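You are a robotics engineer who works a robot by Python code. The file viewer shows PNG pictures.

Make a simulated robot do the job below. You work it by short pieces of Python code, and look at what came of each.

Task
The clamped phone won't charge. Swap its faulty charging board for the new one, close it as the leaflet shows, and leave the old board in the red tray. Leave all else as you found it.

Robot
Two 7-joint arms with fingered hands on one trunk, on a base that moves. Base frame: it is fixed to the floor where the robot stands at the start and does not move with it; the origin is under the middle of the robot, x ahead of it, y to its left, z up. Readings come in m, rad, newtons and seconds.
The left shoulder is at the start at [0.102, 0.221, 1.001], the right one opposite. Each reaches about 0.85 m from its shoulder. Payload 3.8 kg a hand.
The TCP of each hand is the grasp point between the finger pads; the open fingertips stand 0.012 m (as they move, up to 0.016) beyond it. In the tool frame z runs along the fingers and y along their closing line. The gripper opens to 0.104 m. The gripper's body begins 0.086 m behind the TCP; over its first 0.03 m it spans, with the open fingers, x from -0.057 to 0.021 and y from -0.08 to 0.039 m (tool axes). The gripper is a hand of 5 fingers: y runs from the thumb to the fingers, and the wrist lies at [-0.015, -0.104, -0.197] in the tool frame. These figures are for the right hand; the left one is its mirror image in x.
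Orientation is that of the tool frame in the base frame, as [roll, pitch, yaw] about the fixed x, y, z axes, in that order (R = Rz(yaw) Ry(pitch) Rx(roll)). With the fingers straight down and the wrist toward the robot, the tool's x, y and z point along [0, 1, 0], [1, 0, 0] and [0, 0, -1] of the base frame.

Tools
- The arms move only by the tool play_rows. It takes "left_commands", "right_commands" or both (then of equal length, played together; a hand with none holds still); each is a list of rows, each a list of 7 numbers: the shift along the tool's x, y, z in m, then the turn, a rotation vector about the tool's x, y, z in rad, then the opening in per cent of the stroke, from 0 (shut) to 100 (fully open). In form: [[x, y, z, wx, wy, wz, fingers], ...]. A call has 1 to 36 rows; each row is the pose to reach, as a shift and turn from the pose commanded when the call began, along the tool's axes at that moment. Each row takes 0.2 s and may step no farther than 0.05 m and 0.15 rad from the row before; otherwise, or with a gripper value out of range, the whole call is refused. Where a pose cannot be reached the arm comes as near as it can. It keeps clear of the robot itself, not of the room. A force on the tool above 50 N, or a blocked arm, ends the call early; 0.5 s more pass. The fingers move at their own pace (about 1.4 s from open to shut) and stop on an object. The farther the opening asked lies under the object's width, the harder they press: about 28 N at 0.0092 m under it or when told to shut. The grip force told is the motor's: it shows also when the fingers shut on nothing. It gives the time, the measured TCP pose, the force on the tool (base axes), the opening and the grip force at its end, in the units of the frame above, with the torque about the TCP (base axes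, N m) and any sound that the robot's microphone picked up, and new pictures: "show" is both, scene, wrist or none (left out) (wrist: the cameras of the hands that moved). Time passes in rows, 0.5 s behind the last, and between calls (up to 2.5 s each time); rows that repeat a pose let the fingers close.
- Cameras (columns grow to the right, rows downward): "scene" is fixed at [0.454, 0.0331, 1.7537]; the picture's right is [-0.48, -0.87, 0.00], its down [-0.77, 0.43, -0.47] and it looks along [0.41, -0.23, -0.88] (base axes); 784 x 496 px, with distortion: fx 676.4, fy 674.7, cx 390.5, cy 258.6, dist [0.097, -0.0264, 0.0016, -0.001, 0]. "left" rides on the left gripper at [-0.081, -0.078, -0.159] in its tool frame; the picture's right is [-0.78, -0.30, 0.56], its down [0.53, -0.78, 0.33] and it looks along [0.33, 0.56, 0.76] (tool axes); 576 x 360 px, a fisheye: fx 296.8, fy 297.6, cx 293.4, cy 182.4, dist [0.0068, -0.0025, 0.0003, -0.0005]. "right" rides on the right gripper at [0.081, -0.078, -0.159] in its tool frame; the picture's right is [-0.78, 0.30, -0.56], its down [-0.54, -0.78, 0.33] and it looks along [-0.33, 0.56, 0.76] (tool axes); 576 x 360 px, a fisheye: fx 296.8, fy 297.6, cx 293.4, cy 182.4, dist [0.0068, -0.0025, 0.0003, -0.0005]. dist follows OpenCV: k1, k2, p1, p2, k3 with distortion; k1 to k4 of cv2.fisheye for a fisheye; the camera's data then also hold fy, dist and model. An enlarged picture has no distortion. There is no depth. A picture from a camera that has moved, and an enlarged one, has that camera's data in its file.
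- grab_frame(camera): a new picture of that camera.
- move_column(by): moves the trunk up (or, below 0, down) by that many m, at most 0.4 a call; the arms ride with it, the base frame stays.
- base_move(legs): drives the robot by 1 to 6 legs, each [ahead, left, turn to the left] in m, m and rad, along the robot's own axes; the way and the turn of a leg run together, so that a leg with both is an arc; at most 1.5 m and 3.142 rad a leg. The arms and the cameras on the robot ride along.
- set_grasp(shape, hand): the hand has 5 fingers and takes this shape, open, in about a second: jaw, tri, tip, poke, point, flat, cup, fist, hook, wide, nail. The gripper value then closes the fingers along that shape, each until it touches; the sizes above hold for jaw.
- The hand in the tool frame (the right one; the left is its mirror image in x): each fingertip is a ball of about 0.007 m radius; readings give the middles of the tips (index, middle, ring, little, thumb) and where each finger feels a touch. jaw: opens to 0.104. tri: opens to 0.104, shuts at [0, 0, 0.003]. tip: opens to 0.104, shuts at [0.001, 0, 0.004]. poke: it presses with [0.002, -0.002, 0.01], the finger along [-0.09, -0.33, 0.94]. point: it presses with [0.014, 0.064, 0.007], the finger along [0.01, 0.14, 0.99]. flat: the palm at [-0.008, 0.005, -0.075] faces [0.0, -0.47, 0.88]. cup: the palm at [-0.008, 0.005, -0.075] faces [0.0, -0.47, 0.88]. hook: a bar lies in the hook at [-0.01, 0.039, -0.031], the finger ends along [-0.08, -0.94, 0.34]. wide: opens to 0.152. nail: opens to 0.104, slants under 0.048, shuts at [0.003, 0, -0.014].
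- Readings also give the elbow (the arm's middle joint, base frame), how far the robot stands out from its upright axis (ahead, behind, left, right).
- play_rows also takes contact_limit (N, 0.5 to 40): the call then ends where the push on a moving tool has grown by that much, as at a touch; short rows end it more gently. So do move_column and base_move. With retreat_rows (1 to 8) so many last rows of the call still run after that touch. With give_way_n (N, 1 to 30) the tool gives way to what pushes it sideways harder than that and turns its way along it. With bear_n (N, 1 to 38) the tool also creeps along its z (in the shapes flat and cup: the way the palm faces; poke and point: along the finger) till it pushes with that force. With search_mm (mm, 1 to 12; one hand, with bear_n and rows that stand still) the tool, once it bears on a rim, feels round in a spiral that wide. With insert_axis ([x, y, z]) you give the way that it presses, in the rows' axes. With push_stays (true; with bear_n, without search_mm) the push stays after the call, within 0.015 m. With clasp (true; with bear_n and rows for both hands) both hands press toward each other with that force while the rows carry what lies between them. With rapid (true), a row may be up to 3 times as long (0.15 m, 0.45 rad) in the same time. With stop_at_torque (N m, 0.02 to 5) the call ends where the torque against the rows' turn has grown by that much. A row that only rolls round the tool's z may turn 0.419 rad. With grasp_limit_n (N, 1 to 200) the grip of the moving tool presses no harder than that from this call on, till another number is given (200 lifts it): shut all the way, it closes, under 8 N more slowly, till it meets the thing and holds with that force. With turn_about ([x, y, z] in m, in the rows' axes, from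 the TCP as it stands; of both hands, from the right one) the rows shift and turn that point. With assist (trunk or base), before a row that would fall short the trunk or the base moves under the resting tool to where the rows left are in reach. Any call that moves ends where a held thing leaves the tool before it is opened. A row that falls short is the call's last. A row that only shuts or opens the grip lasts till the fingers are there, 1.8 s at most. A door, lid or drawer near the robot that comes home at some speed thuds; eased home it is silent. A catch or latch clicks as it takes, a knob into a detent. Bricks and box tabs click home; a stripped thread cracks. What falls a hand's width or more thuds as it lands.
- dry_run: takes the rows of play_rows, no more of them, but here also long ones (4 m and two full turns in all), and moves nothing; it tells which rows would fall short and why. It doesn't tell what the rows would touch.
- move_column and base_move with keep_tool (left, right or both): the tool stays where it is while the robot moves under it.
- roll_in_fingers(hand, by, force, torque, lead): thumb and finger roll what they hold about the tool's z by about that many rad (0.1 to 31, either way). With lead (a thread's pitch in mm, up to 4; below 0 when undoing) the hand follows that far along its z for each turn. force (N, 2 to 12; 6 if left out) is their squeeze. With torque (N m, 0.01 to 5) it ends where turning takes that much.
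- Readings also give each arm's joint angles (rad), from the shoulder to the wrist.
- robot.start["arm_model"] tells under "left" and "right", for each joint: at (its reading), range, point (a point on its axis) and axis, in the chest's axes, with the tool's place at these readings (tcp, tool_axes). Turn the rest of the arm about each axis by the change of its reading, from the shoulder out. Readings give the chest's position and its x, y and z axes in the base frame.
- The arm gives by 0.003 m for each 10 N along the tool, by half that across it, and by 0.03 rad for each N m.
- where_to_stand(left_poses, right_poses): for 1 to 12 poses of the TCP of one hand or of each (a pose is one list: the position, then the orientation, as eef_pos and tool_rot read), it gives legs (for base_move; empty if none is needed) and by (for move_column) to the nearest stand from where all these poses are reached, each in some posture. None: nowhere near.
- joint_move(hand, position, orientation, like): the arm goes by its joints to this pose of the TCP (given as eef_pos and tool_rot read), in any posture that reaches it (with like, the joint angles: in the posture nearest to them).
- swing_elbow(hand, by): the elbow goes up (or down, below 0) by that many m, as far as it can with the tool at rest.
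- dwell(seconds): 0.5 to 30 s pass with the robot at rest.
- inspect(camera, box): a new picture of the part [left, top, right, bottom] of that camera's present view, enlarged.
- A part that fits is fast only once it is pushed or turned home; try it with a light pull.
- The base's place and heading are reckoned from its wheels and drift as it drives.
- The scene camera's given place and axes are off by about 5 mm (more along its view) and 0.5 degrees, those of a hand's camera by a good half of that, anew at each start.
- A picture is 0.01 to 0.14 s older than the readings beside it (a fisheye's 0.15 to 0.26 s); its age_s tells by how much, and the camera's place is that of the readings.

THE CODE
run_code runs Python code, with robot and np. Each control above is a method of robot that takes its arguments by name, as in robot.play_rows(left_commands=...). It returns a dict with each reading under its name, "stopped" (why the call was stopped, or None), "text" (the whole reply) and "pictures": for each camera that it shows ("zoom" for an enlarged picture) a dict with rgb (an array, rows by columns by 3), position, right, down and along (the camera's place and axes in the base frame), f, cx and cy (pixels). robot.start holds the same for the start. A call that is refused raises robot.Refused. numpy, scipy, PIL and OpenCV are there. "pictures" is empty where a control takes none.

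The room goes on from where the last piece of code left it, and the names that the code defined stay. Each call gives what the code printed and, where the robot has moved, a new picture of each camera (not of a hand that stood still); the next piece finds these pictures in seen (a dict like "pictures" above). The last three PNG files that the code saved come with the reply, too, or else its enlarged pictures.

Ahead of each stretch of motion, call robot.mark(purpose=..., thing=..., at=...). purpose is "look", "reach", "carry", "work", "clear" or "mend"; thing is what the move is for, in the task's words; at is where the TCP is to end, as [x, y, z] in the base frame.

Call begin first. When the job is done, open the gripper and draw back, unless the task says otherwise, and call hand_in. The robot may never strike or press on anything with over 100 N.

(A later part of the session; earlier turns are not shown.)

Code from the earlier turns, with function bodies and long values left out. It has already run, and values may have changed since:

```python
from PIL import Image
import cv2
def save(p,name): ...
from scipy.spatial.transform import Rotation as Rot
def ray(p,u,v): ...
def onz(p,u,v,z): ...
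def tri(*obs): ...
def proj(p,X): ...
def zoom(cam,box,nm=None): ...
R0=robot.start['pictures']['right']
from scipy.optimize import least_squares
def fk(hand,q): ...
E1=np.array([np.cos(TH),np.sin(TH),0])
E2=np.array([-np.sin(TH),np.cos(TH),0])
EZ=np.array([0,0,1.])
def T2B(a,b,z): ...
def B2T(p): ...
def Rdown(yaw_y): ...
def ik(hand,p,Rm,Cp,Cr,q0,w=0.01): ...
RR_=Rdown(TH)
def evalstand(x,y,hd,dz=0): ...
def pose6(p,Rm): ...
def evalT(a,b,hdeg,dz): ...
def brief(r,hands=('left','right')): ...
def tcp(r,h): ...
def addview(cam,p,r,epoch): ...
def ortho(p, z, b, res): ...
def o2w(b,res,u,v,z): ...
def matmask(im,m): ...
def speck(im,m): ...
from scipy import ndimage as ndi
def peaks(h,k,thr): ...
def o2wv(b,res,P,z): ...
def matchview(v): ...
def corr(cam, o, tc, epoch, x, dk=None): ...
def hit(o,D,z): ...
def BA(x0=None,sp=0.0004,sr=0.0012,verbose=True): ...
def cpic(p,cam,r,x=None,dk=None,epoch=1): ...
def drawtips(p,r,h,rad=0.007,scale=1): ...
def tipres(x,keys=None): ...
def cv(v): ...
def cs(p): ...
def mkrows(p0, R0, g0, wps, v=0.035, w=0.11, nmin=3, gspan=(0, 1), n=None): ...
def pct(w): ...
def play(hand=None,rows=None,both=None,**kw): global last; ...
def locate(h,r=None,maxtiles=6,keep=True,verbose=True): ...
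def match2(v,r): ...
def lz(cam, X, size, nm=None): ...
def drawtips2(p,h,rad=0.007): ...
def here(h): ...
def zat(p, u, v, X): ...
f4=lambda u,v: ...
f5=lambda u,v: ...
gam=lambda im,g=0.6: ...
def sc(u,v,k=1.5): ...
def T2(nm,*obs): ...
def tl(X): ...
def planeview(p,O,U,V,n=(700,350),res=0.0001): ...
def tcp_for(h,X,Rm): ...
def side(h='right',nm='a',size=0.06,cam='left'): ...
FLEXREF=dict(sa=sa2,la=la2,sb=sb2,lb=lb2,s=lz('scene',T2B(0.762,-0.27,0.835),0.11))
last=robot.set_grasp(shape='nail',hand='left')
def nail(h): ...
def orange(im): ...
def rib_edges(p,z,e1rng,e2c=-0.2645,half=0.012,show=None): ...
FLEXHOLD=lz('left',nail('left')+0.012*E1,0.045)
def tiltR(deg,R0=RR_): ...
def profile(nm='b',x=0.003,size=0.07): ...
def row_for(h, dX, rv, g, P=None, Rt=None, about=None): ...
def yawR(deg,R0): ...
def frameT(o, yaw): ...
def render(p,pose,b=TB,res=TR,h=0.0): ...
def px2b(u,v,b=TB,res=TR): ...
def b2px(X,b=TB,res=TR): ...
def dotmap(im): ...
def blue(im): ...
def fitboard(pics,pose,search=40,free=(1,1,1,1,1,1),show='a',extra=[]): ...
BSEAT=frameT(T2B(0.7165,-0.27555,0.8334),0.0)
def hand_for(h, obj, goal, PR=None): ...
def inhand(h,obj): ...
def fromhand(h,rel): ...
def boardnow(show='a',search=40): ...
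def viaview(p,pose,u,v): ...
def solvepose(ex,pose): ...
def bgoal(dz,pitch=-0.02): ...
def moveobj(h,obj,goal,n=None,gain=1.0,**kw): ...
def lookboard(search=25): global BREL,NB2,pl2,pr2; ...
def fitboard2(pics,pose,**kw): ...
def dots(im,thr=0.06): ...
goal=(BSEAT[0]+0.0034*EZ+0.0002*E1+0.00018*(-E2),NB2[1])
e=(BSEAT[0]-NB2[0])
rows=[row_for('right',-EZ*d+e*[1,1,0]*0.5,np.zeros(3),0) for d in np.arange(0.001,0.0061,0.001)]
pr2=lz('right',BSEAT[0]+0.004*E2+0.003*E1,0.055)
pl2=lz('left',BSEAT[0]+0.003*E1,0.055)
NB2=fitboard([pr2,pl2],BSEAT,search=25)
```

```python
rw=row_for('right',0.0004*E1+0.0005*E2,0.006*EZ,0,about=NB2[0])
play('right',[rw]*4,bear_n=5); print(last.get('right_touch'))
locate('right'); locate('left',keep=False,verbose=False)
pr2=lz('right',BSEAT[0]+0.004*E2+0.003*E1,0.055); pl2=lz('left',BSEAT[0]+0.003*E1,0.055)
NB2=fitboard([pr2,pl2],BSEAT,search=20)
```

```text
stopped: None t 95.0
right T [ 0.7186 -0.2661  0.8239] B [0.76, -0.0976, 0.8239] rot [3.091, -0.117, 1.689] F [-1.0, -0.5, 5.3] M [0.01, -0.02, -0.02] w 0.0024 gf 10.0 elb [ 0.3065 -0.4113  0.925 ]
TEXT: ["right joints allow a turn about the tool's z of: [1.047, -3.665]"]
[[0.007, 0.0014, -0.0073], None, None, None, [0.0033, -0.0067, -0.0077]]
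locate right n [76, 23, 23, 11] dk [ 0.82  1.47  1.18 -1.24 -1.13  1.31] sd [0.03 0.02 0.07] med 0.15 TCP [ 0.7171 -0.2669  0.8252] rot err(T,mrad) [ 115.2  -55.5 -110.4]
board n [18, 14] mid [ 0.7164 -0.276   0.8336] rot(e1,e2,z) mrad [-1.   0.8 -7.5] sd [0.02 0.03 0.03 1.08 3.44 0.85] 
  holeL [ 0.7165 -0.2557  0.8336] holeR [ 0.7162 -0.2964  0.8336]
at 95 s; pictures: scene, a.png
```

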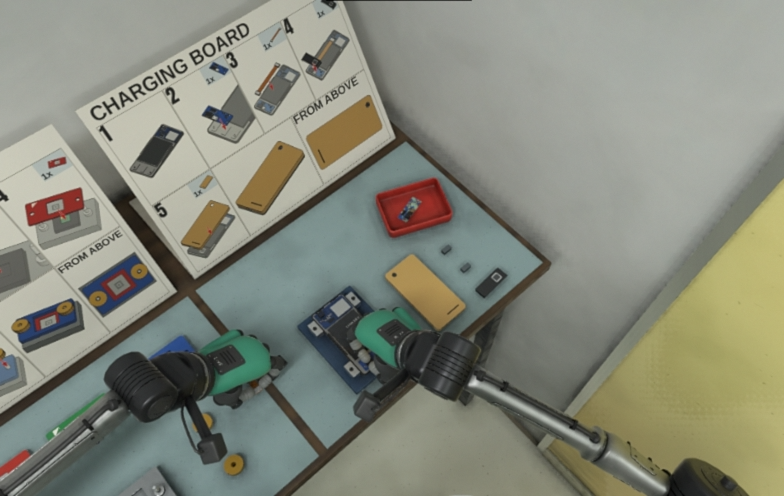

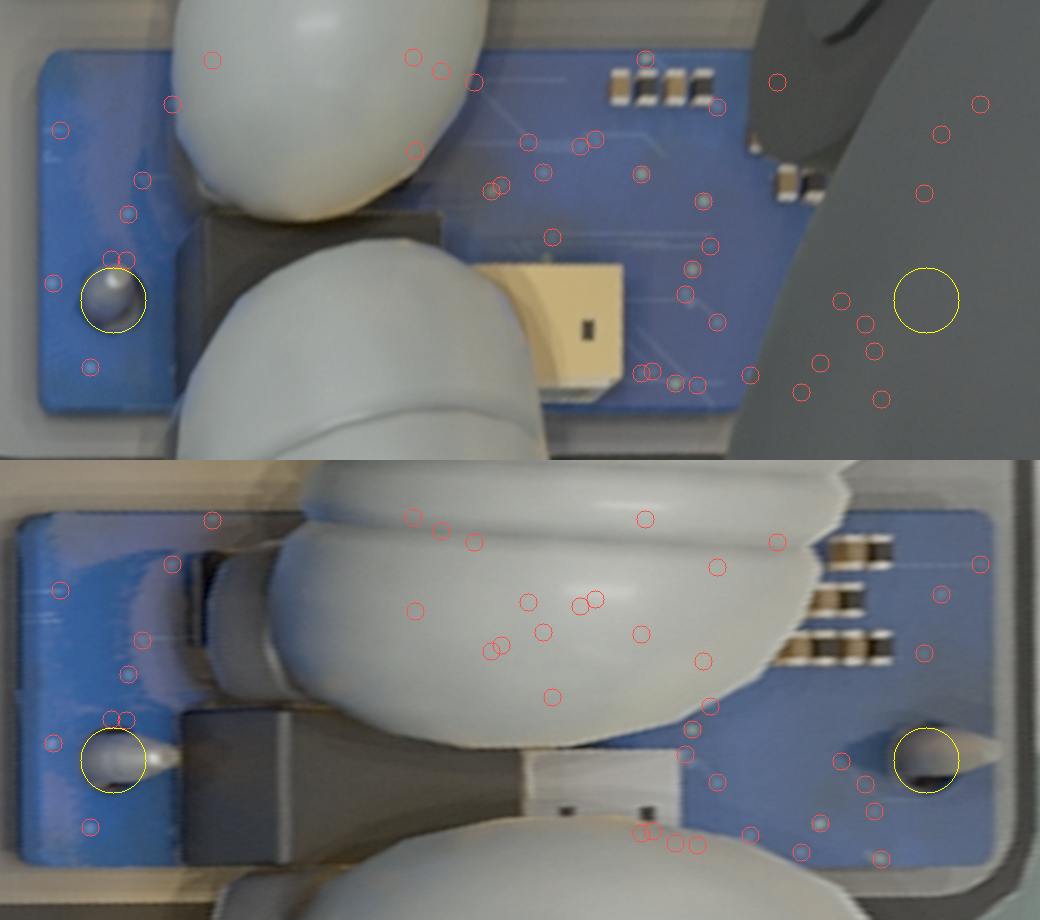

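```python
RV=yawR(12,RR_); RVP=T2B(0.862,-0.437,0.865)
cam=RVP+RV@np.array([0.081,-0.078,-0.161]); print('cam',B2T(cam))
fake=dict(seen['right']) if 'right' in seen else dict(R0)
fake.update(position=cam,right=RV@np.array([-0.776,0.297,-0.557]),down=RV@np.array([-0.535,-0.777,0.332]),along=RV@np.array([-0.334,0.556,0.761]))
print(proj(fake,[T2B(0.8046,-0.2645,0.84),T2B(0.7645,-0.2645,0.84),T2B(0.7245,-0.2645,0.84)]))
robot.mark(purpose='clear',thing='the new charging board',at=list(map(float,RVP)))
p0,R0_=here('right'); g=pct(0.012); g2=pct(0.031)
rows=[[0,0,0,0,0,0,g]]+mkrows(p0,R0_,g,[(p0+0.04*EZ,R0_,g),(T2B(0.78,-0.35,0.875),RR_,g),(RVP,RV,g2)],v=0.03,gspan=(0.35,1))
d=robot.dry_run(right_commands=rows)['text']; print(len(rows),d.split('\n')[0])
play('right',rows); locate('right'); locate('left',keep=False)
ps=lz('scene',BSEAT[0]+0.003*E1,0.06); pl2=lz('left',BSEAT[0]+0.003*E1,0.055)
NB3=fitboard([ps,pl2],BSEAT,search=20)
fh=lz('left',nail('left')+0.012*E1,0.045)
Image.fromarray(gam(np.hstack([FLEXHOLD['rgb'],fh['rgb']]),0.7)).save('b.png')
```

```text
cam [ 0.7689 -0.374   1.026 ]
[[ 39.1727 125.7271]
 [ -5.5738 165.2622]
 [-46.4063 208.8949]]
13 every row is in reach
stopped: None t 99.2
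right T [ 0.8668 -0.4369  0.8604] B [0.9429, -0.2307, 0.8604] rot [3.14, 0.003, 2.003] F [0.9, 0.6, -0.4] M [-0.01, -0.01, 0.0] w 0.0296 gf 0.2 elb [ 0.4473 -0.4202  0.9926]
TEXT: ["right joints allow a turn about the tool's z of: [2.269, -0.698]"]
locate right n [72, 43, 31, 17, 28] dk [-0.99 -0.62 -0.26 -1.94 -0.8   0.29] sd [0.02 0.02 0.03] med 0.18 TCP [ 0.8648 -0.4372  0.8607] rot err(T,mrad) [ -4.   -2.2 205.1]
locate left n [95, 32, 23] dk [-0.28  0.5   1.01 -1.56 -1.81  1.73] sd [0.02 0.04 0.05] med 0.23 TCP [ 0.7944 -0.1243  0.8253] rot err(T,mrad) [-0.8 -5.4 -3.9]
board n [37, 31] mid [ 0.7163 -0.2758  0.8337] rot(e1,e2,z) mrad [ -0.2   0.4 -12.1] sd [0.01 0.01 0.02 1.05 2.51 0.76] 
  holeL [ 0.7165 -0.2554  0.8337] holeR [ 0.716  -0.2961  0.8337]
at 99 s; pictures: scene, right, a.png, b.png
```

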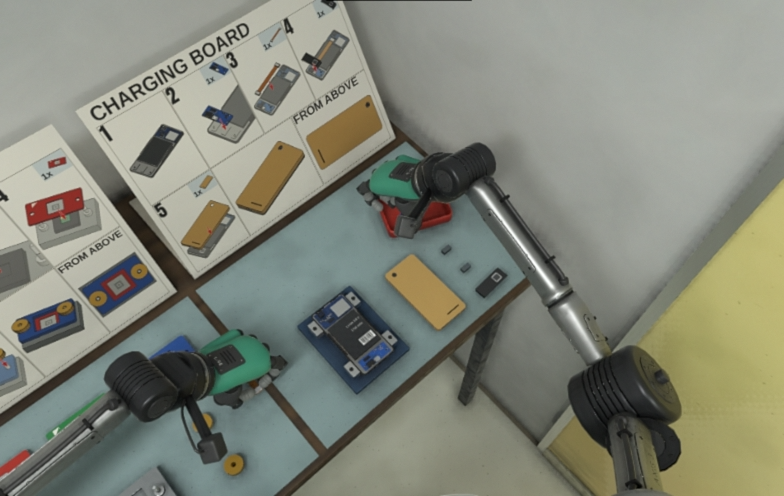

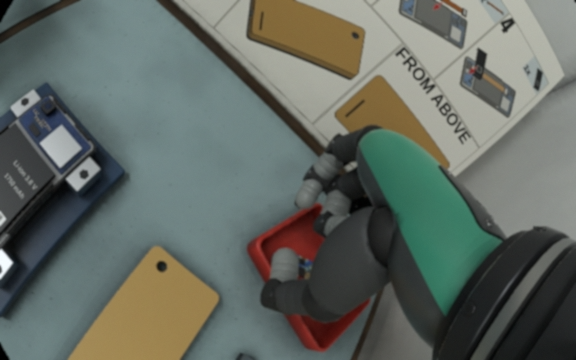

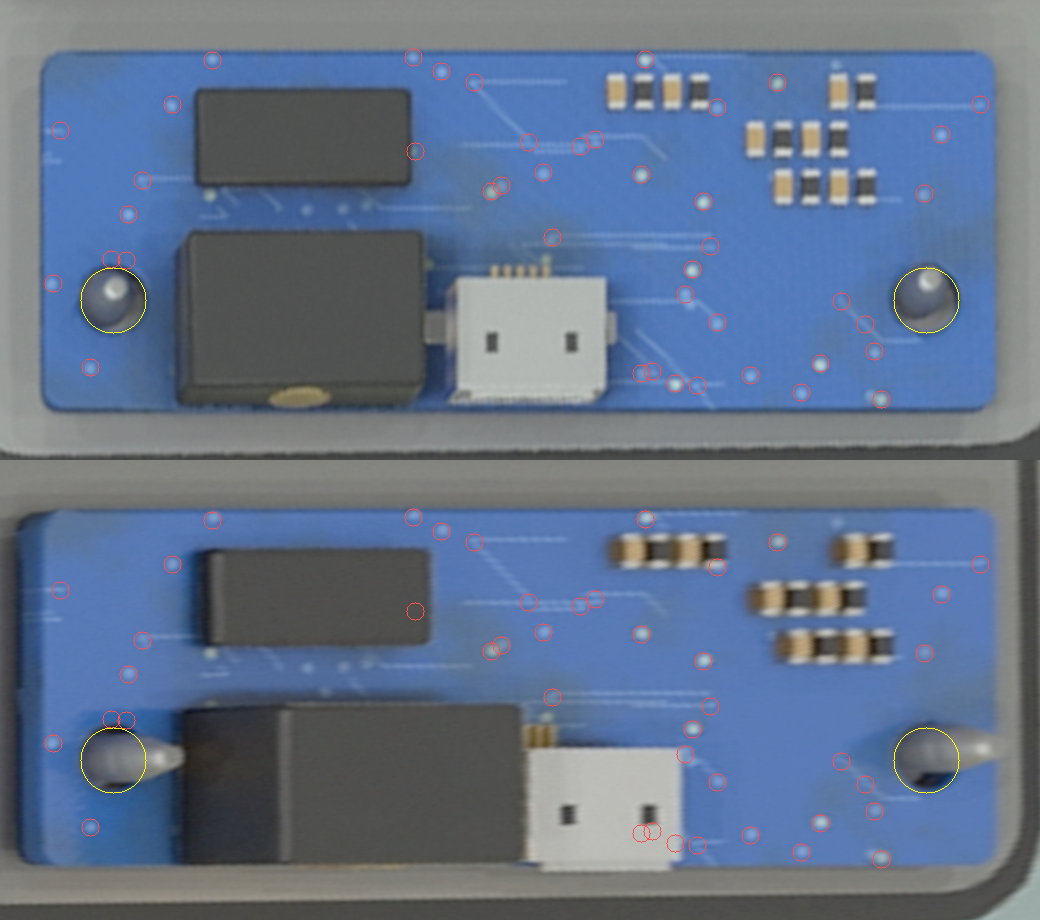

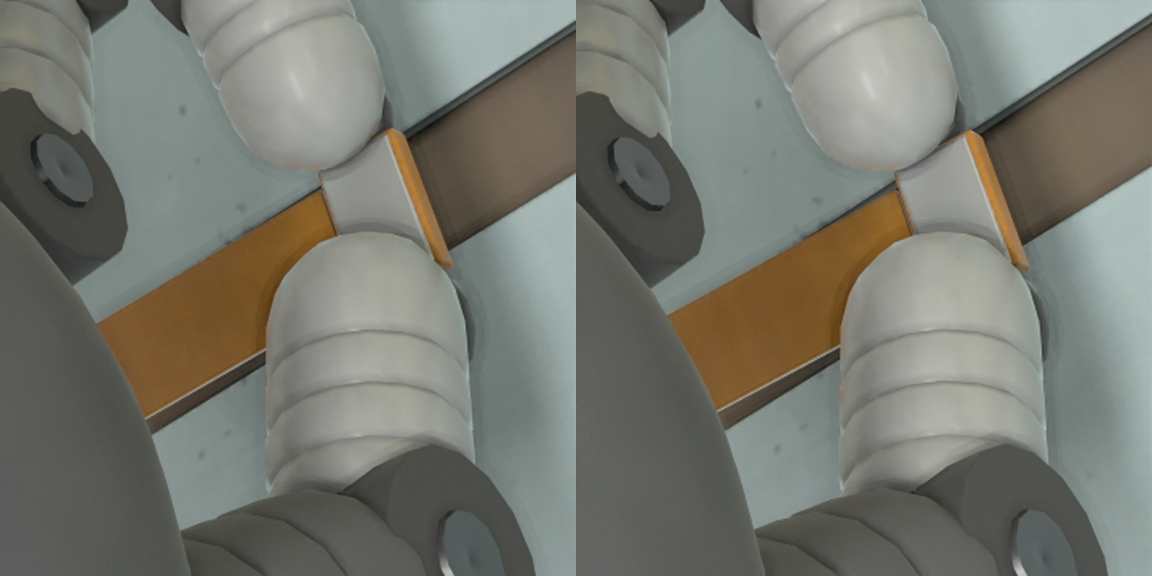

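```python
FL_=0.0801; PA,PB=0.00335,0.0059; RH=-0.0008; RW=0.005
def flex_edges():
    E=[]
    for sg in (1,-1):
        for a_ in np.arange(0.006,0.075,0.001): E.append(([a_,sg*RW,RH],[0,-sg,0],[1,0,0],0))
    for a0 in (0,FL_):
        for sg in (1,-1):
            for b_ in np.arange(-0.005,0.0051,0.0005): E.append(([a0+sg*PA,b_,0],[sg,0,0],[0,1,0],1))
            for a_ in np.arange(-0.0025,0.0026,0.0005): E.append(([a0+a_,sg*PB,0],[0,sg,0],[1,0,0],1))
    return [tuple(np.array(x,float) for x in e[:3])+(e[3],) for e in E]  # point, direction into the orange, tangent
FE=flex_edges()
def samp(im,uv): return ndi.map_coordinates(im,[uv[:,1],uv[:,0]],order=1,mode='constant',cval=np.nan)
def fitflex(pics,pose,ranges=(0.0012,0.0006,0.0003),show='a',sig=(.003,.003,.003,.06,.06,.08),verbose=True):
    o0,A0=pose; o,A=pose; Om=[cv2.GaussianBlur(orange(p['rgb']),(0,0),0.7) for p in pics]; sig=np.array(sig)
    for rg in ranges:
        obs=[]; cnt=[]
        for p,O in zip(pics,Om):
            c=[0,0]
            for X,n_,t_,kind in FE:
                s=np.arange(-rg-0.0003,rg+0.0003,0.00003); cr=[]
                for dt in (-0.0004,0,0.0004):
                    W=o+(X+dt*t_+s[:,None]*n_)@A.T
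                    if (W[0]-p['position'])@p['along']<0.02: break
                    v=samp(O,proj(p,W))
                    if np.isnan(v).any(): break
                    gsl=v[10:]-v[:-10]; gsl=np.where((v[10:]>0.3)&(v[:-10]<0.3),gsl,0); j=gsl.argmax()
                    if gsl[j]<0.15: break
                    lv=(v[j]+v[j+10])/2; k=j+np.argmax(v[j:j+11]>lv); cr.append(s[k-1]+(lv-v[k-1])/(v[k]-v[k-1]+1e-9)*0.00003)
                if len(cr)<3 or np.ptp(cr)>0.00016: continue
                W=o+A@(X+np.mean(cr)*n_); dv=W-p['position']; obs.append((p['position'],dv/np.linalg.norm(dv),X,t_)); c[kind]+=1
            cnt.append(c)
        C=np.array([q[0] for q in obs]);Dv=np.array([q[1] for q in obs]);Xs=np.array([q[2] for q in obs]);Ts=np.array([q[3] for q in obs])
        def res(x):
            An=A0@Rot.from_rotvec(x[3:]).as_matrix(); on=o0+A0@x[:3]
            N=np.cross(Dv,Ts@An.T); N/=np.linalg.norm(N,axis=1)[:,None]
            return np.r_[((on+Xs@An.T-C)*N).sum(1)/0.00008,x/sig]
        s_=least_squares(res,np.r_[A0.T@(o-o0),Rot.from_matrix(A0.T@A).as_rotvec()],x_scale=sig,loss='cauchy'); o=o0+A0@s_.x[:3]; A=A0@Rot.from_rotvec(s_.x[3:]).as_matrix()
    sd=np.sqrt(np.diag(np.linalg.inv(s_.jac.T@s_.jac)))
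    rv=B2T(Rot.from_matrix(A@np.stack([E1,E2,EZ])).as_rotvec())
    if verbose: print('flex n',cnt,'near',B2T(o),'far',B2T(o+A[:,0]*FL_),'rot',np.round(rv*1000,1),'sd',np.round(sd*1000,2),'med',round(float(np.median(abs(s_.fun))),2))
    if show:
        ims=[]
        for p in pics:
            im=gam(cv2.resize(p['rgb'],None,fx=576/p['rgb'].shape[0],fy=576/p['rgb'].shape[0],interpolation=cv2.INTER_CUBIC),0.7).copy(); k=576/p['rgb'].shape[0]
            W=o+np.array([e[0] for e in FE])@A.T; W=W[(W-p['position'])@p['along']>0.02]
            for u,v in proj(p,W):
                if 0<u<2000 and 0<v<2000: cv2.circle(im,(int(((u+.5)*k-.5)*16),int(((v+.5)*k-.5)*16)),16,(0,255,0),-1,cv2.LINE_AA,4)
            ims.append(im)
        Image.fromarray(np.hstack(ims)).save(show+'.png')
    return o,A
FSEAT0=frameT(T2B(0.7245,-0.2645,0.8372),0)
FSEAT=fitflex([FLEXREF['s'],FLEXREF['la'],FLEXREF['lb'],FLEXREF['sa'],FLEXREF['sb']],FSEAT0,show=None)
fitflex([FLEXREF['la'],FLEXREF['lb']],FSEAT,ranges=(0.0003,),show='b')
fs=lz('scene',nail('left')+0.004*E1,0.03)
Image.fromarray(gam(np.hstack([cv2.resize(fs['rgb'],(901,576)),fh['rgb']]),0.7)).save('c.png')
print(B2T(nail('left')))
```

```text
flex n [[136, 75], [78, 50], [93, 25], [105, 53], [94, 37]] near [ 0.7244 -0.2647  0.837 ] far [ 0.8045 -0.2646  0.8371] rot [-53.2  -1.6   1.4] sd [0.02 0.02 0.03 1.75 0.65 0.44] med 0.92
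flex n [[78, 50], [92, 25]] near [ 0.7244 -0.262   0.8392] far [ 0.8045 -0.264   0.8376] rot [-42.5  20.7 -24.6] sd [0.04 0.45 0.4  1.98 4.05 4.6 ] med 0.16
[ 0.7886 -0.1229  0.835 ]
at 99 s; pictures: b.png, c.png
```

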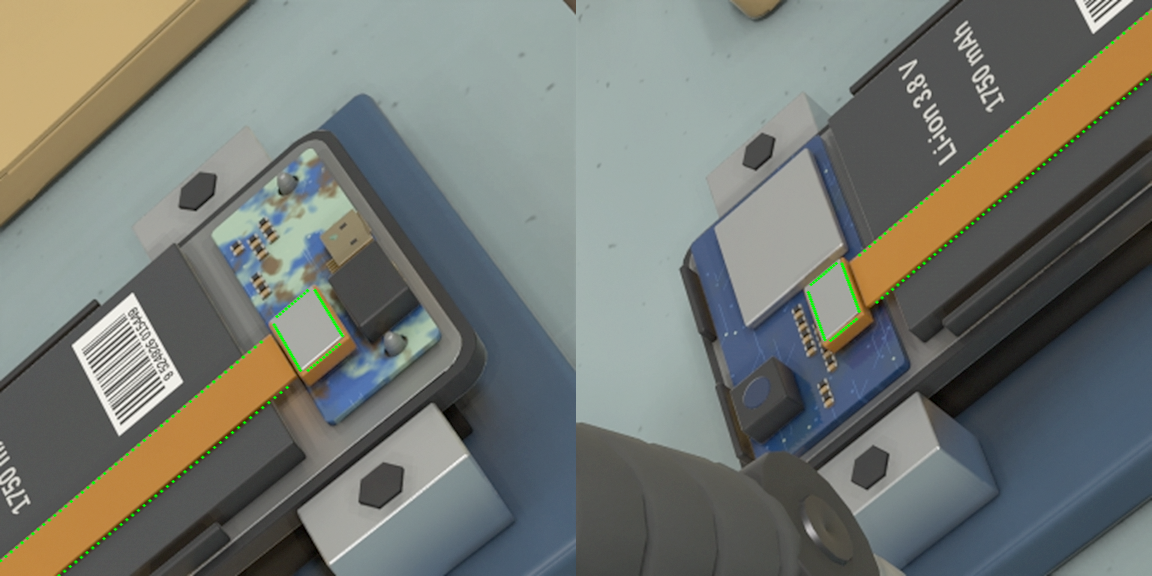

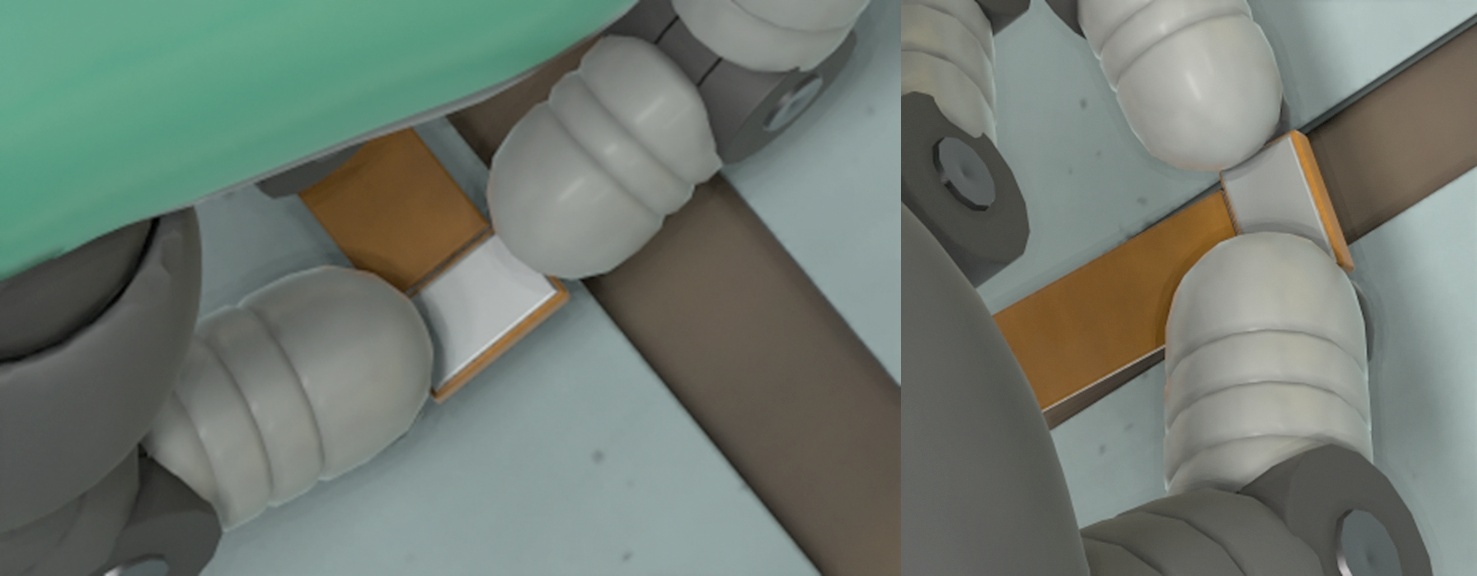

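```python
import inspect as _i
RT_=0.0005
def flex_edges(side=0):
    E=[]
    for sg in (1,-1):
        for a_ in np.arange(0.006,0.075,0.001): E.append(([a_,sg*RW,RH-(RT_ if sg==side else 0)],[0,-sg,0],[1,0,0],0))
    for a0 in (0,FL_):
        for sg in (1,-1):
            for b_ in np.arange(-0.005,0.0051,0.0005): E.append(([a0+sg*PA,b_,0],[sg,0,0],[0,1,0],1))
            for a_ in np.arange(-0.0025,0.0026,0.0005): E.append(([a0+a_,sg*PB,0],[0,sg,0],[1,0,0],1))
    return [tuple(np.array(x,float) for x in e[:3])+(e[3],) for e in E]
def fitflex(pics,pose,ranges=(0.0012,0.0006,0.0003),show='a',sig=(.003,.003,.003,.06,.06,.08),verbose=True,extra=[]):
    o0,A0=pose; o,A=pose; Om=[cv2.GaussianBlur(orange(p['rgb']),(0,0),0.7) for p in pics]; sig=np.array(sig)
    FEs=[flex_edges(int(np.sign((p['position']-o)@A[:,1]))) for p in pics]
    for rg in ranges:
        obs=[]; cnt=[]
        for p,O,FE in zip(pics,Om,FEs):
            c=[0,0]
            for X,n_,t_,kind in FE:
                s=np.arange(-rg-0.0003,rg+0.0003,0.00003); cr=[]
                for dt in (-0.0004,0,0.0004):
                    W=o+(X+dt*t_+s[:,None]*n_)@A.T
                    if (W[0]-p['position'])@p['along']<0.02: break
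                    v=samp(O,proj(p,W))
                    if np.isnan(v).any(): break
                    gsl=v[10:]-v[:-10]; gsl=np.where((v[10:]>0.3)&(v[:-10]<0.33),gsl,0); j=gsl.argmax()
                    if gsl[j]<0.15: break
                    lv=(v[j]+v[j+10])/2; k=j+np.argmax(v[j:j+11]>lv); cr.append(s[k-1]+(lv-v[k-1])/(v[k]-v[k-1]+1e-9)*0.00003)
                if len(cr)<3 or np.ptp(cr)>0.00016: continue
                W=o+A@(X+np.mean(cr)*n_); dv=W-p['position']; obs.append((p['position'],dv/np.linalg.norm(dv),X,t_)); c[kind]+=1
            cnt.append(c)
        for p,u,v,X in extra:
            c_,dv=ray(p,u,v); obs+=[(c_,dv,np.array(X,float),np.array([1.,0,0])),(c_,dv,np.array(X,float),np.array([0,1.,0]))]*4
        C=np.array([q[0] for q in obs]);Dv=np.array([q[1] for q in obs]);Xs=np.array([q[2] for q in obs]);Ts=np.array([q[3] for q in obs])
        def res(x):
            An=A0@Rot.from_rotvec(x[3:]).as_matrix(); on=o0+A0@x[:3]
            N=np.cross(Dv,Ts@An.T); N/=np.linalg.norm(N,axis=1)[:,None]
            return np.r_[((on+Xs@An.T-C)*N).sum(1)/(0.00008 if rg<0.001 else 0.0003),x/sig]
        s_=least_squares(res,np.r_[A0.T@(o-o0),Rot.from_matrix(A0.T@A).as_rotvec()],x_scale=sig,loss='cauchy'); o=o0+A0@s_.x[:3]; A=A0@Rot.from_rotvec(s_.x[3:]).as_matrix()
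    sd=np.sqrt(np.diag(np.linalg.inv(s_.jac.T@s_.jac)))
    rv=B2T(Rot.from_matrix(A@np.stack([E1,E2,EZ])).as_rotvec())
    if verbose: print('flex n',cnt,'near',B2T(o),'far',B2T(o+A[:,0]*FL_),'rot',np.round(rv*1000,1),'sd',np.round(sd*1000,2),'med',round(float(np.median(abs(s_.fun))),2))
    if show:
        ims=[]
        for p,FE in zip(pics,FEs):
            k=576/p['rgb'].shape[0]; im=gam(cv2.resize(p['rgb'],None,fx=k,fy=k,interpolation=cv2.INTER_CUBIC),0.7).copy()[:576]
            W=o+np.array([e[0] for e in FE])@A.T; W=W[(W-p['position'])@p['along']>0.02]
            for u,v in proj(p,W):
                if 0<u<2000 and 0<v<2000: cv2.circle(im,(int(((u+.5)*k-.5)*16),int(((v+.5)*k-.5)*16)),16,(0,255,0),-1,cv2.LINE_AA,4)
            ims.append(im)
        Image.fromarray(np.hstack(ims)).save(show+'.png')
    return o,A
for RH,RT_ in [(-0.0007,0.0004),(-0.0007,0.0006),(-0.0005,0.0006)]:
    print(RH,RT_); fitflex([FLEXREF['s'],FLEXREF['la'],FLEXREF['lb'],FLEXREF['sa'],FLEXREF['sb']],FSEAT0,show=None,ranges=(0.0004,0.0003))
RH,RT_=-0.0007,0.0005
k=501/576
ex=[(fs,437*k,392*k,[-PA,PB,0]),(fs,556*k,292*k,[-PA,-PB,0]),(fh,388,135,[-PA,-PB,0]),(fh,322,176,[PA,-PB,0]),(fh,436,260,[-PA,PB,0])]
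g0=solvepose(ex,(nail('left')+0.001*E1+0.002*EZ,Rot.from_rotvec(-0.09*EZ-0.055*E2).as_matrix()@FSEAT0[1])); print(B2T(g0[0]),B2T(Rot.from_matrix(g0[1]@FSEAT0[1].T).as_rotvec()))
FX=fitflex([fs,fh],(g0[0],Rot.from_rotvec(-0.09*EZ-0.055*E2).as_matrix()@FSEAT0[1]),ranges=(0.002,0.0012,0.0006,0.0003),extra=ex)
```

```text
-0.0007 0.0004
flex n [[135, 78], [80, 53], [95, 32], [106, 53], [93, 37]] near [ 0.7244 -0.2645  0.8372] far [ 0.8045 -0.2644  0.8374] rot [-4.2 -1.8  1.3] sd [0.01 0.02 0.03 1.69 0.57 0.36] med 0.81
-0.0007 0.0006
flex n [[135, 80], [79, 53], [95, 32], [106, 53], [94, 37]] near [ 0.7244 -0.2646  0.8373] far [ 0.8045 -0.2644  0.8375] rot [11.  -1.8  1.5] sd [0.01 0.02 0.03 1.77 0.56 0.42] med 0.73
-0.0005 0.0006
flex n [[135, 79], [79, 53], [95, 32], [106, 53], [94, 36]] near [ 0.7244 -0.2646  0.8371] far [ 0.8045 -0.2644  0.8373] rot [15.7 -1.9  1.4] sd [0.01 0.02 0.03 1.68 0.57 0.37] med 0.82
res mm [0.15 0.17 0.07 0.13 0.14]
[ 0.7896 -0.1223  0.8369] [-0.0304 -0.1281  0.0261]
flex n [[16, 36], [35, 27]] near [ 0.7899 -0.1226  0.8365] far [ 0.8693 -0.1224  0.8474] rot [ -52.3 -136.3   -1.1] sd [0.06 0.04 0.1  9.99 9.18 4.06] med 0.89
at 99 s; pictures: a.png
```

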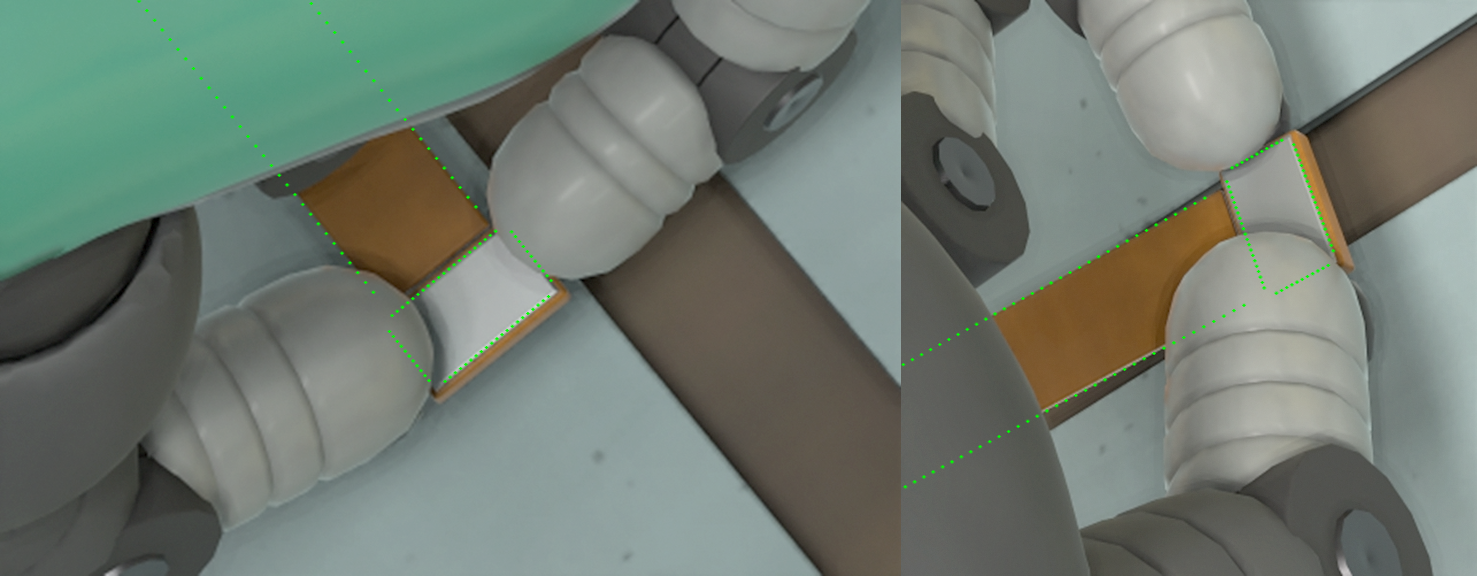

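```python
FSEAT=frameT(T2B(0.7244,-0.2646,0.8372),0.0013)
FREL=inhand('left',FX)
goal=(FSEAT[0]+0.009*EZ,Rot.from_rotvec(-0.02*E2).as_matrix()@FSEAT[1])
Pg,Rg=hand_for('left',FX,goal); print(B2T(Pg))
robot.mark(purpose='carry',thing='the flex cable',at=list(map(float,Pg-0.009*EZ)))
p0,R0_=here('left')
rows=mkrows(p0,R0_,0,[(p0+0.03*EZ-0.01*E2,R0_,0),(Pg+0.025*EZ+0.01*E2,Rg,0),(Pg,Rg,0)],v=0.022)
d=robot.dry_run(left_commands=rows)['text']; print(len(rows),d.split('\n')[0])
play('left',rows); print(last.get('left_touch'))
def lookflex(ranges=(0.002,0.0012,0.0006,0.0003),guess=None):
    global FX,FREL,fp
    locate('left'); locate('right',keep=False,verbose=False)
    g=fromhand('left',FREL) if guess is None else guess
    print('pred',B2T(g[0]),B2T(g[0]+g[1][:,0]*FL_))
    fp=[lz('left',g[0]+0.012*E1,0.045),lz('scene',g[0]+0.003*E1,0.03),lz('right',g[0]+g[1][:,0]*(FL_-0.005),0.045)]
    FX=fitflex(fp,g,ranges=ranges); FREL=inhand('left',FX)
    print('  errN',np.round(B2T(FX[0]-FSEAT[0])*1000,2),'errF',np.round(B2T(FX[0]+FX[1][:,0]*FL_-FSEAT[0]-FSEAT[1][:,0]*FL_)*1000,2))
lookflex()
```

```text
[ 0.7276 -0.2657  0.8345]
12 every row is in reach
stopped: None t 101.8
left T [ 0.7298 -0.2626  0.8329] B [0.7702, -0.0917, 0.8329] rot [-3.092, 0.106, 0.227] F [0.4, 0.4, -0.3] M [-0.01, -0.03, -0.03] w 0.0068 gf 10.5 elb [0.7739 0.1597 1.0235]
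TEXT: ["left joints allow a turn about the tool's z of: [1.92, -3.142]"]
[[0.0007, 0.005, -0.0074], None, None, None, [-0.0005, -0.0085, -0.0069]]
locate left n [72, 20, 19, 17, 14] dk [ 3.8   0.12  1.85 -0.36  0.98  2.6 ] sd [0.02 0.02 0.03] med 0.19 TCP [ 0.7297 -0.2616  0.8355] rot err(T,mrad) [ 53.2 105.3  -0.5]
pred [ 0.7265 -0.2605  0.8472] [ 0.8065 -0.2604  0.8492]
flex n [[21, 29], [0, 18], [0, 0]] near [ 0.7206 -0.2543  0.8623] far [ 0.8002 -0.2625  0.8579] rot [ -65.1   59.3 -101.1] sd [ 0.11  0.2   0.33 23.42 18.12  6.76] med 0.17
  errN [-3.79 10.31 25.13] errF [-4.34  1.98 20.66]
at 102 s; pictures: scene, left
```

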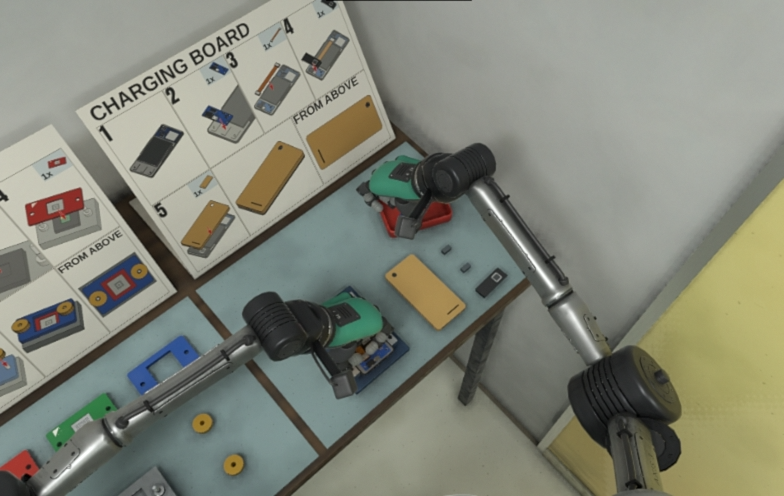

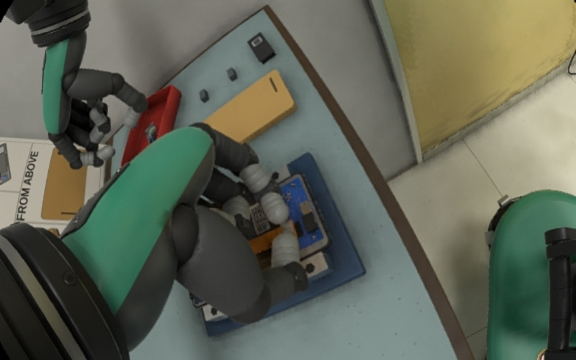

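```python
FREL=None
FX0=(T2B(0.7265,-0.2605,0.8472),Rot.from_rotvec(-0.025*E2).as_matrix()@FSEAT[1])
fitflex(fp[:2],FX0,ranges=(0.0006,0.0003),sig=(.001,.001,.001,.02,.02,.02),show='a')
save(fp[2],'b.png'); lz('right',T2B(0.80,-0.27,0.84),0.12,'c');
```

```text
flex n [[15, 27], [0, 0]] near [ 0.7245 -0.2596  0.8525] far [ 0.8041 -0.2621  0.8607] rot [ 116.8 -105.   -24.9] sd [ 0.44  0.49  1.21 20.6  12.85  6.81] med 0.16
at 102 s; pictures: a.png, b.png, c.png
```

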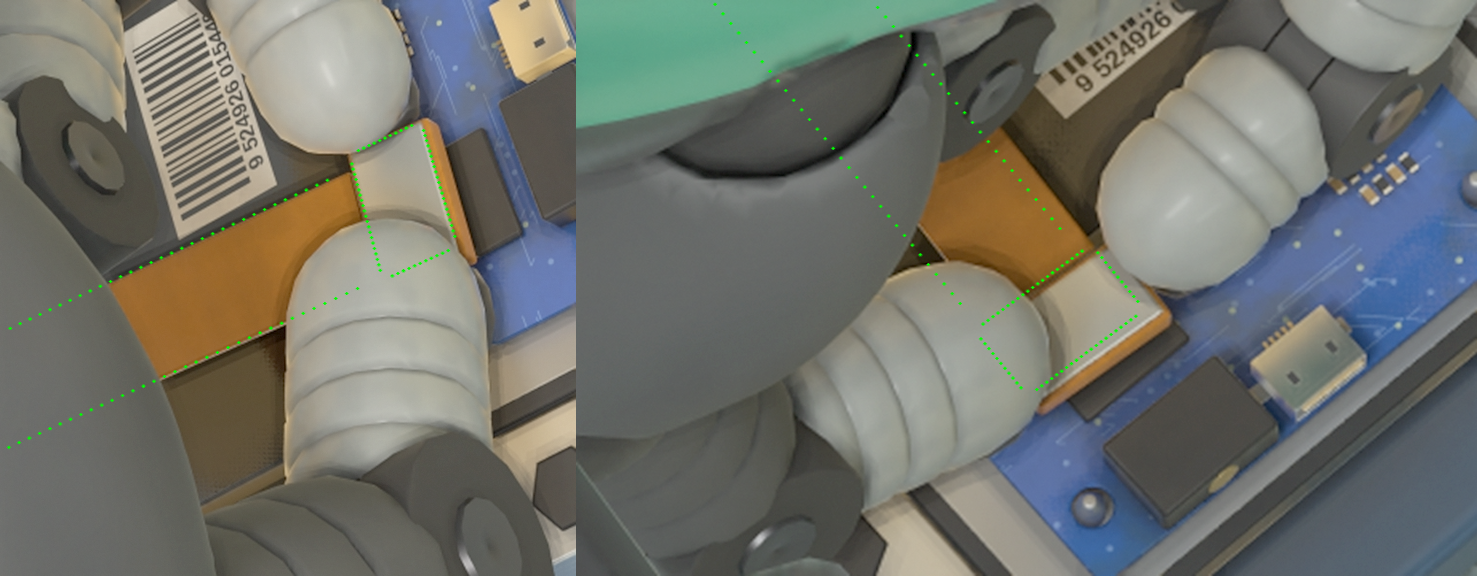

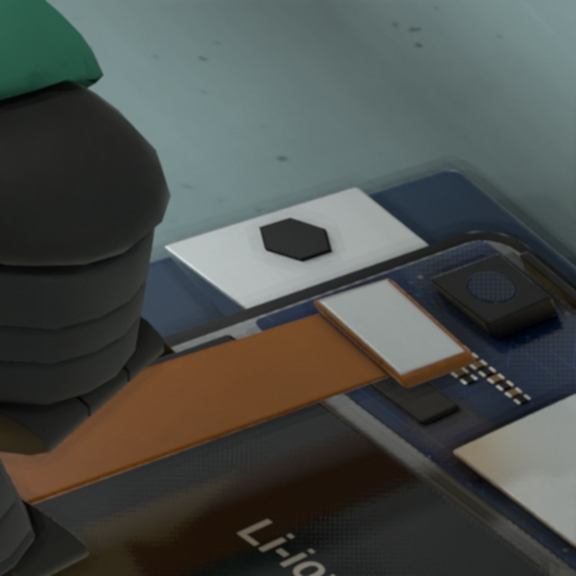

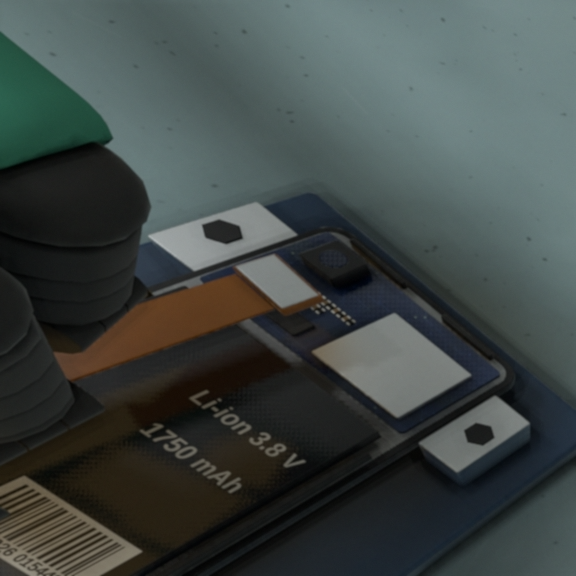

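```python
k=501/576
ex=[(fp[0],424,124,[-PA,-PB,0]),(fp[0],353,153,[PA,-PB,0]),(fp[1],585*k,315*k,[-PA,-PB,0]),(fp[1],465*k,397*k,[-PA,PB,0]),(fp[1],522*k,253*k,[PA,-PB,0]),
(fp[2],320,298,[FL_-PA,PB,0]),(fp[2],389,280,[FL_+PA,PB,0]),(fp[2],465,352,[FL_+PA,-PB,0]),(fp[2],400,375,[FL_-PA,-PB,0])]
g0=solvepose(ex,FX0); print(B2T(g0[0]),B2T(g0[0]+g0[1][:,0]*FL_),B2T(Rot.from_matrix(g0[1]@FSEAT0[1].T).as_rotvec()))
fpz=[dict(p) for p in fp]
FX=fitflex(fp,g0,ranges=(0.0005,0.0003),show=None); FREL=inhand('left',FX)
def showflex(pics,pose,nm='a'):
    o,A=pose; ims=[]
    for p in pics:
        k=480/p['rgb'].shape[0]; im=gam(cv2.resize(p['rgb'],None,fx=k,fy=k,interpolation=cv2.INTER_AREA),0.7).copy()[:480]
        W=o+np.array([e[0] for e in flex_edges(int(np.sign((p['position']-o)@A[:,1])))])@A.T; W=W[(W-p['position'])@p['along']>0.02]
        for u,v in proj(p,W):
            if 0<u<2000 and 0<v<2000: cv2.circle(im,(int(((u+.5)*k-.5)*16),int(((v+.5)*k-.5)*16)),14,(0,255,0),-1,cv2.LINE_AA,4)
        w=im.shape[1]; ims.append(im[:,(w-480)//2:(w-480)//2+480])
    Image.fromarray(np.hstack(ims)).save(nm+'.png')
showflex(fp,FX)
```

```text
res mm [0.57 0.67 0.75 0.82 0.98 0.37 0.27 0.2  0.02]
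[ 0.7257 -0.2613  0.8473] [ 0.8053 -0.2683  0.8532] [ 0.011  -0.0744 -0.0864]
flex n [[31, 4], [0, 36], [41, 21]] near [ 0.7245 -0.2609  0.8489] far [ 0.8044 -0.2664  0.8504] rot [ 11.3 -19.8 -69.5] sd [0.05 0.07 0.16 6.71 3.12 1.66] med 0.4
at 102 s; pictures: a.png
```

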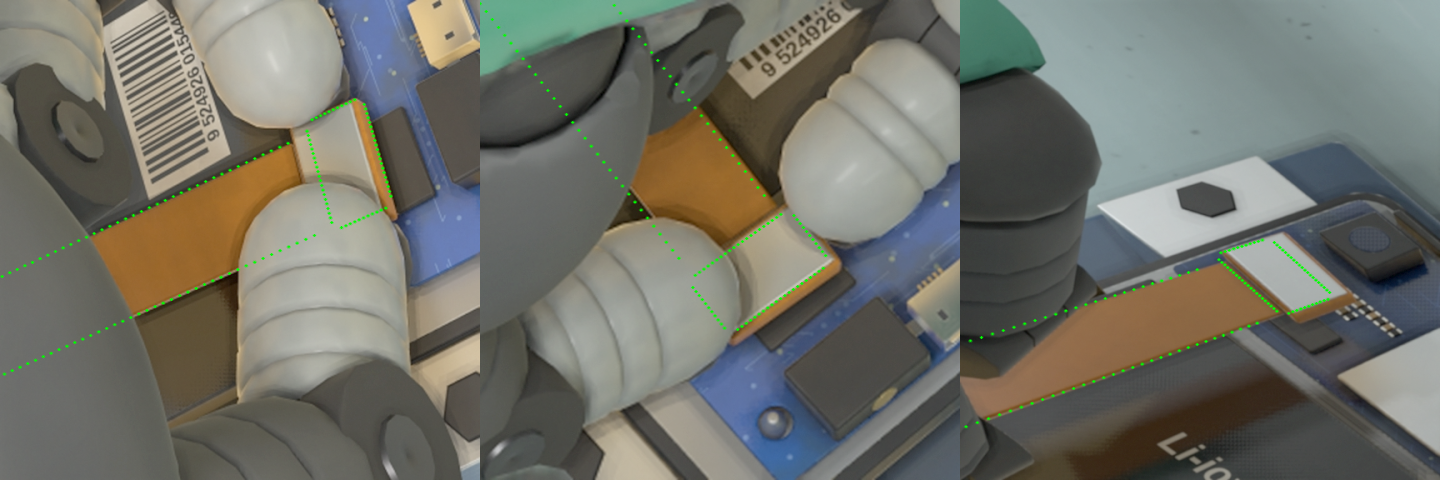

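```python
print([p['age_s'] for p in fp])
last=robot.dwell(seconds=0.5); brief(last,['left'])
locate('left'); locate('right',keep=False)
fp=[lz('left',FX[0]+0.012*E1,0.045),lz('scene',FX[0]+0.003*E1,0.03),lz('right',FX[0]+FX[1][:,0]*(FL_-0.005),0.045)]
print([p['age_s'] for p in fp])
Image.fromarray(gam(np.hstack([fp[0]['rgb'],fp[2]['rgb']]),0.7)).save('b.png'); save(fp[1],'c.png')
```

```text
[0.194, 0.02, 0.188]
stopped: None t 102.3
left T [ 0.73   -0.2625  0.833 ] B [0.7703, -0.0916, 0.833] rot [-3.092, 0.106, 0.227] F [0.1, -0.3, 0.5] M [-0.01, 0.01, 0.0] w 0.0068 gf 10.1 elb [0.7739 0.1611 1.0251]
locate left n [73, 20, 17, 17] dk [ 1.85 -0.79  1.58 -0.65 -0.02  0.27] sd [0.02 0.02 0.04] med 0.2 TCP [ 0.7293 -0.2624  0.8333] rot err(T,mrad) [ 51.1 104.8  -0.8]
locate right n [69, 43, 31, 28, 43, 25] dk [-1.24 -1.18  1.62 -0.1   0.91  2.7 ] sd [0.02 0.02 0.03] med 0.23 TCP [ 0.8668 -0.4361  0.8619] rot err(T,mrad) [ -4.4  -2.6 213.9]
[0.205, 0.031, 0.166]
at 102 s; pictures: scene, b.png, c.png
```

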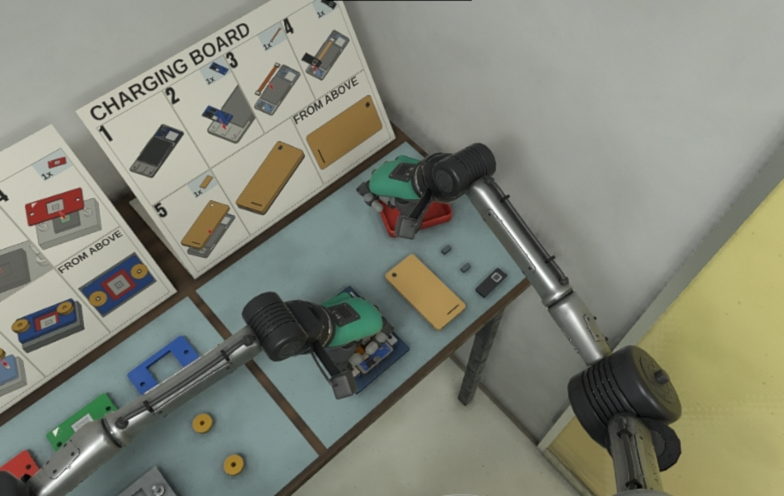

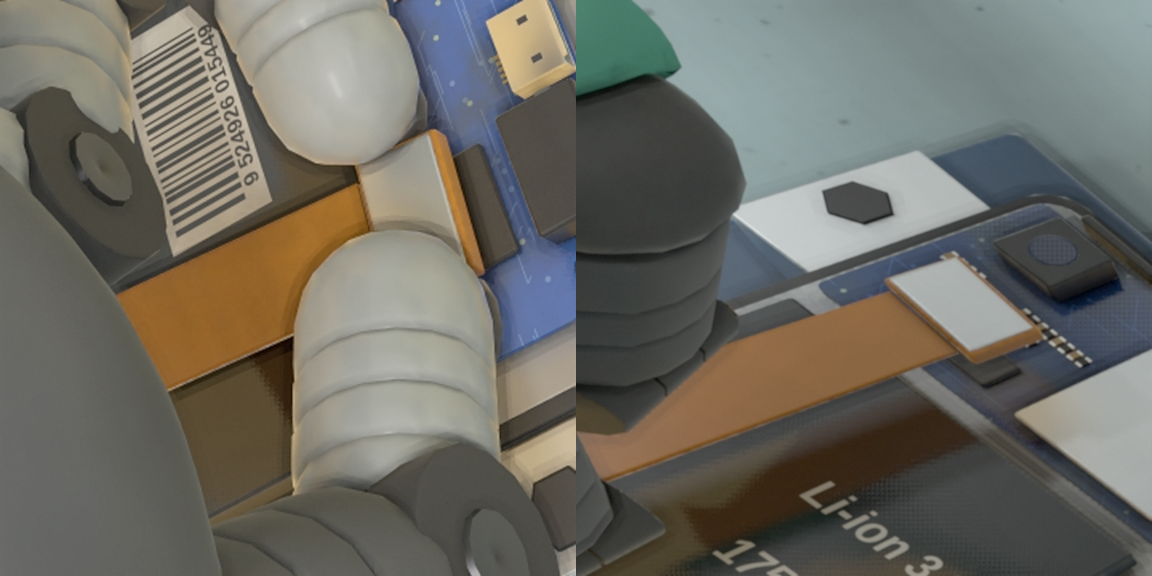

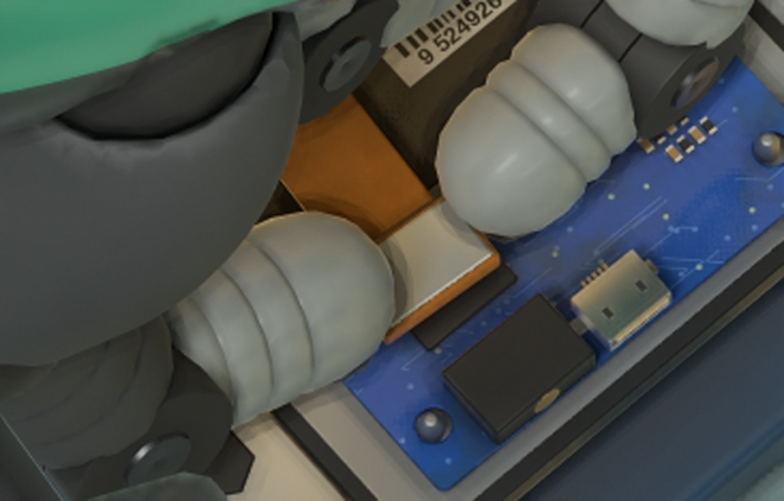

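```python
ex=[(fp[0],427,135,[-PA,-PB,0]),(fp[0],361,165,[PA,-PB,0]),(fp[1],491,254,[-PA,-PB,0]),(fp[1],388,328,[-PA,PB,0]),(fp[1],442,201,[PA,-PB,0]),
(fp[2],890-576,278,[FL_-PA,PB,0]),(fp[2],959-576,258,[FL_+PA,PB,0]),(fp[2],1033-576,329,[FL_+PA,-PB,0]),(fp[2],968-576,352,[FL_-PA,-PB,0])]
g0=solvepose(ex,FX0); print(B2T(g0[0]),B2T(g0[0]+g0[1][:,0]*FL_),B2T(Rot.from_matrix(g0[1]@FSEAT0[1].T).as_rotvec()))
FX=fitflex(fp,g0,ranges=(0.0005,0.0003),show=None); FREL=inhand('left',FX); showflex(fp,FX)
```

```text
res mm [0.21 0.12 0.08 0.37 0.56 0.08 0.27 0.12 0.18]
[ 0.7254 -0.2615  0.8469] [ 0.8052 -0.2683  0.85  ] [ 0.0292 -0.0399 -0.0843]
flex n [[20, 36], [0, 38], [43, 32]] near [ 0.7253 -0.2617  0.8468] far [ 0.8051 -0.2675  0.8491] rot [  0.1 -27.7 -72.6] sd [0.02 0.04 0.06 6.07 1.76 1.54] med 0.45
at 102 s; pictures: a.png
```

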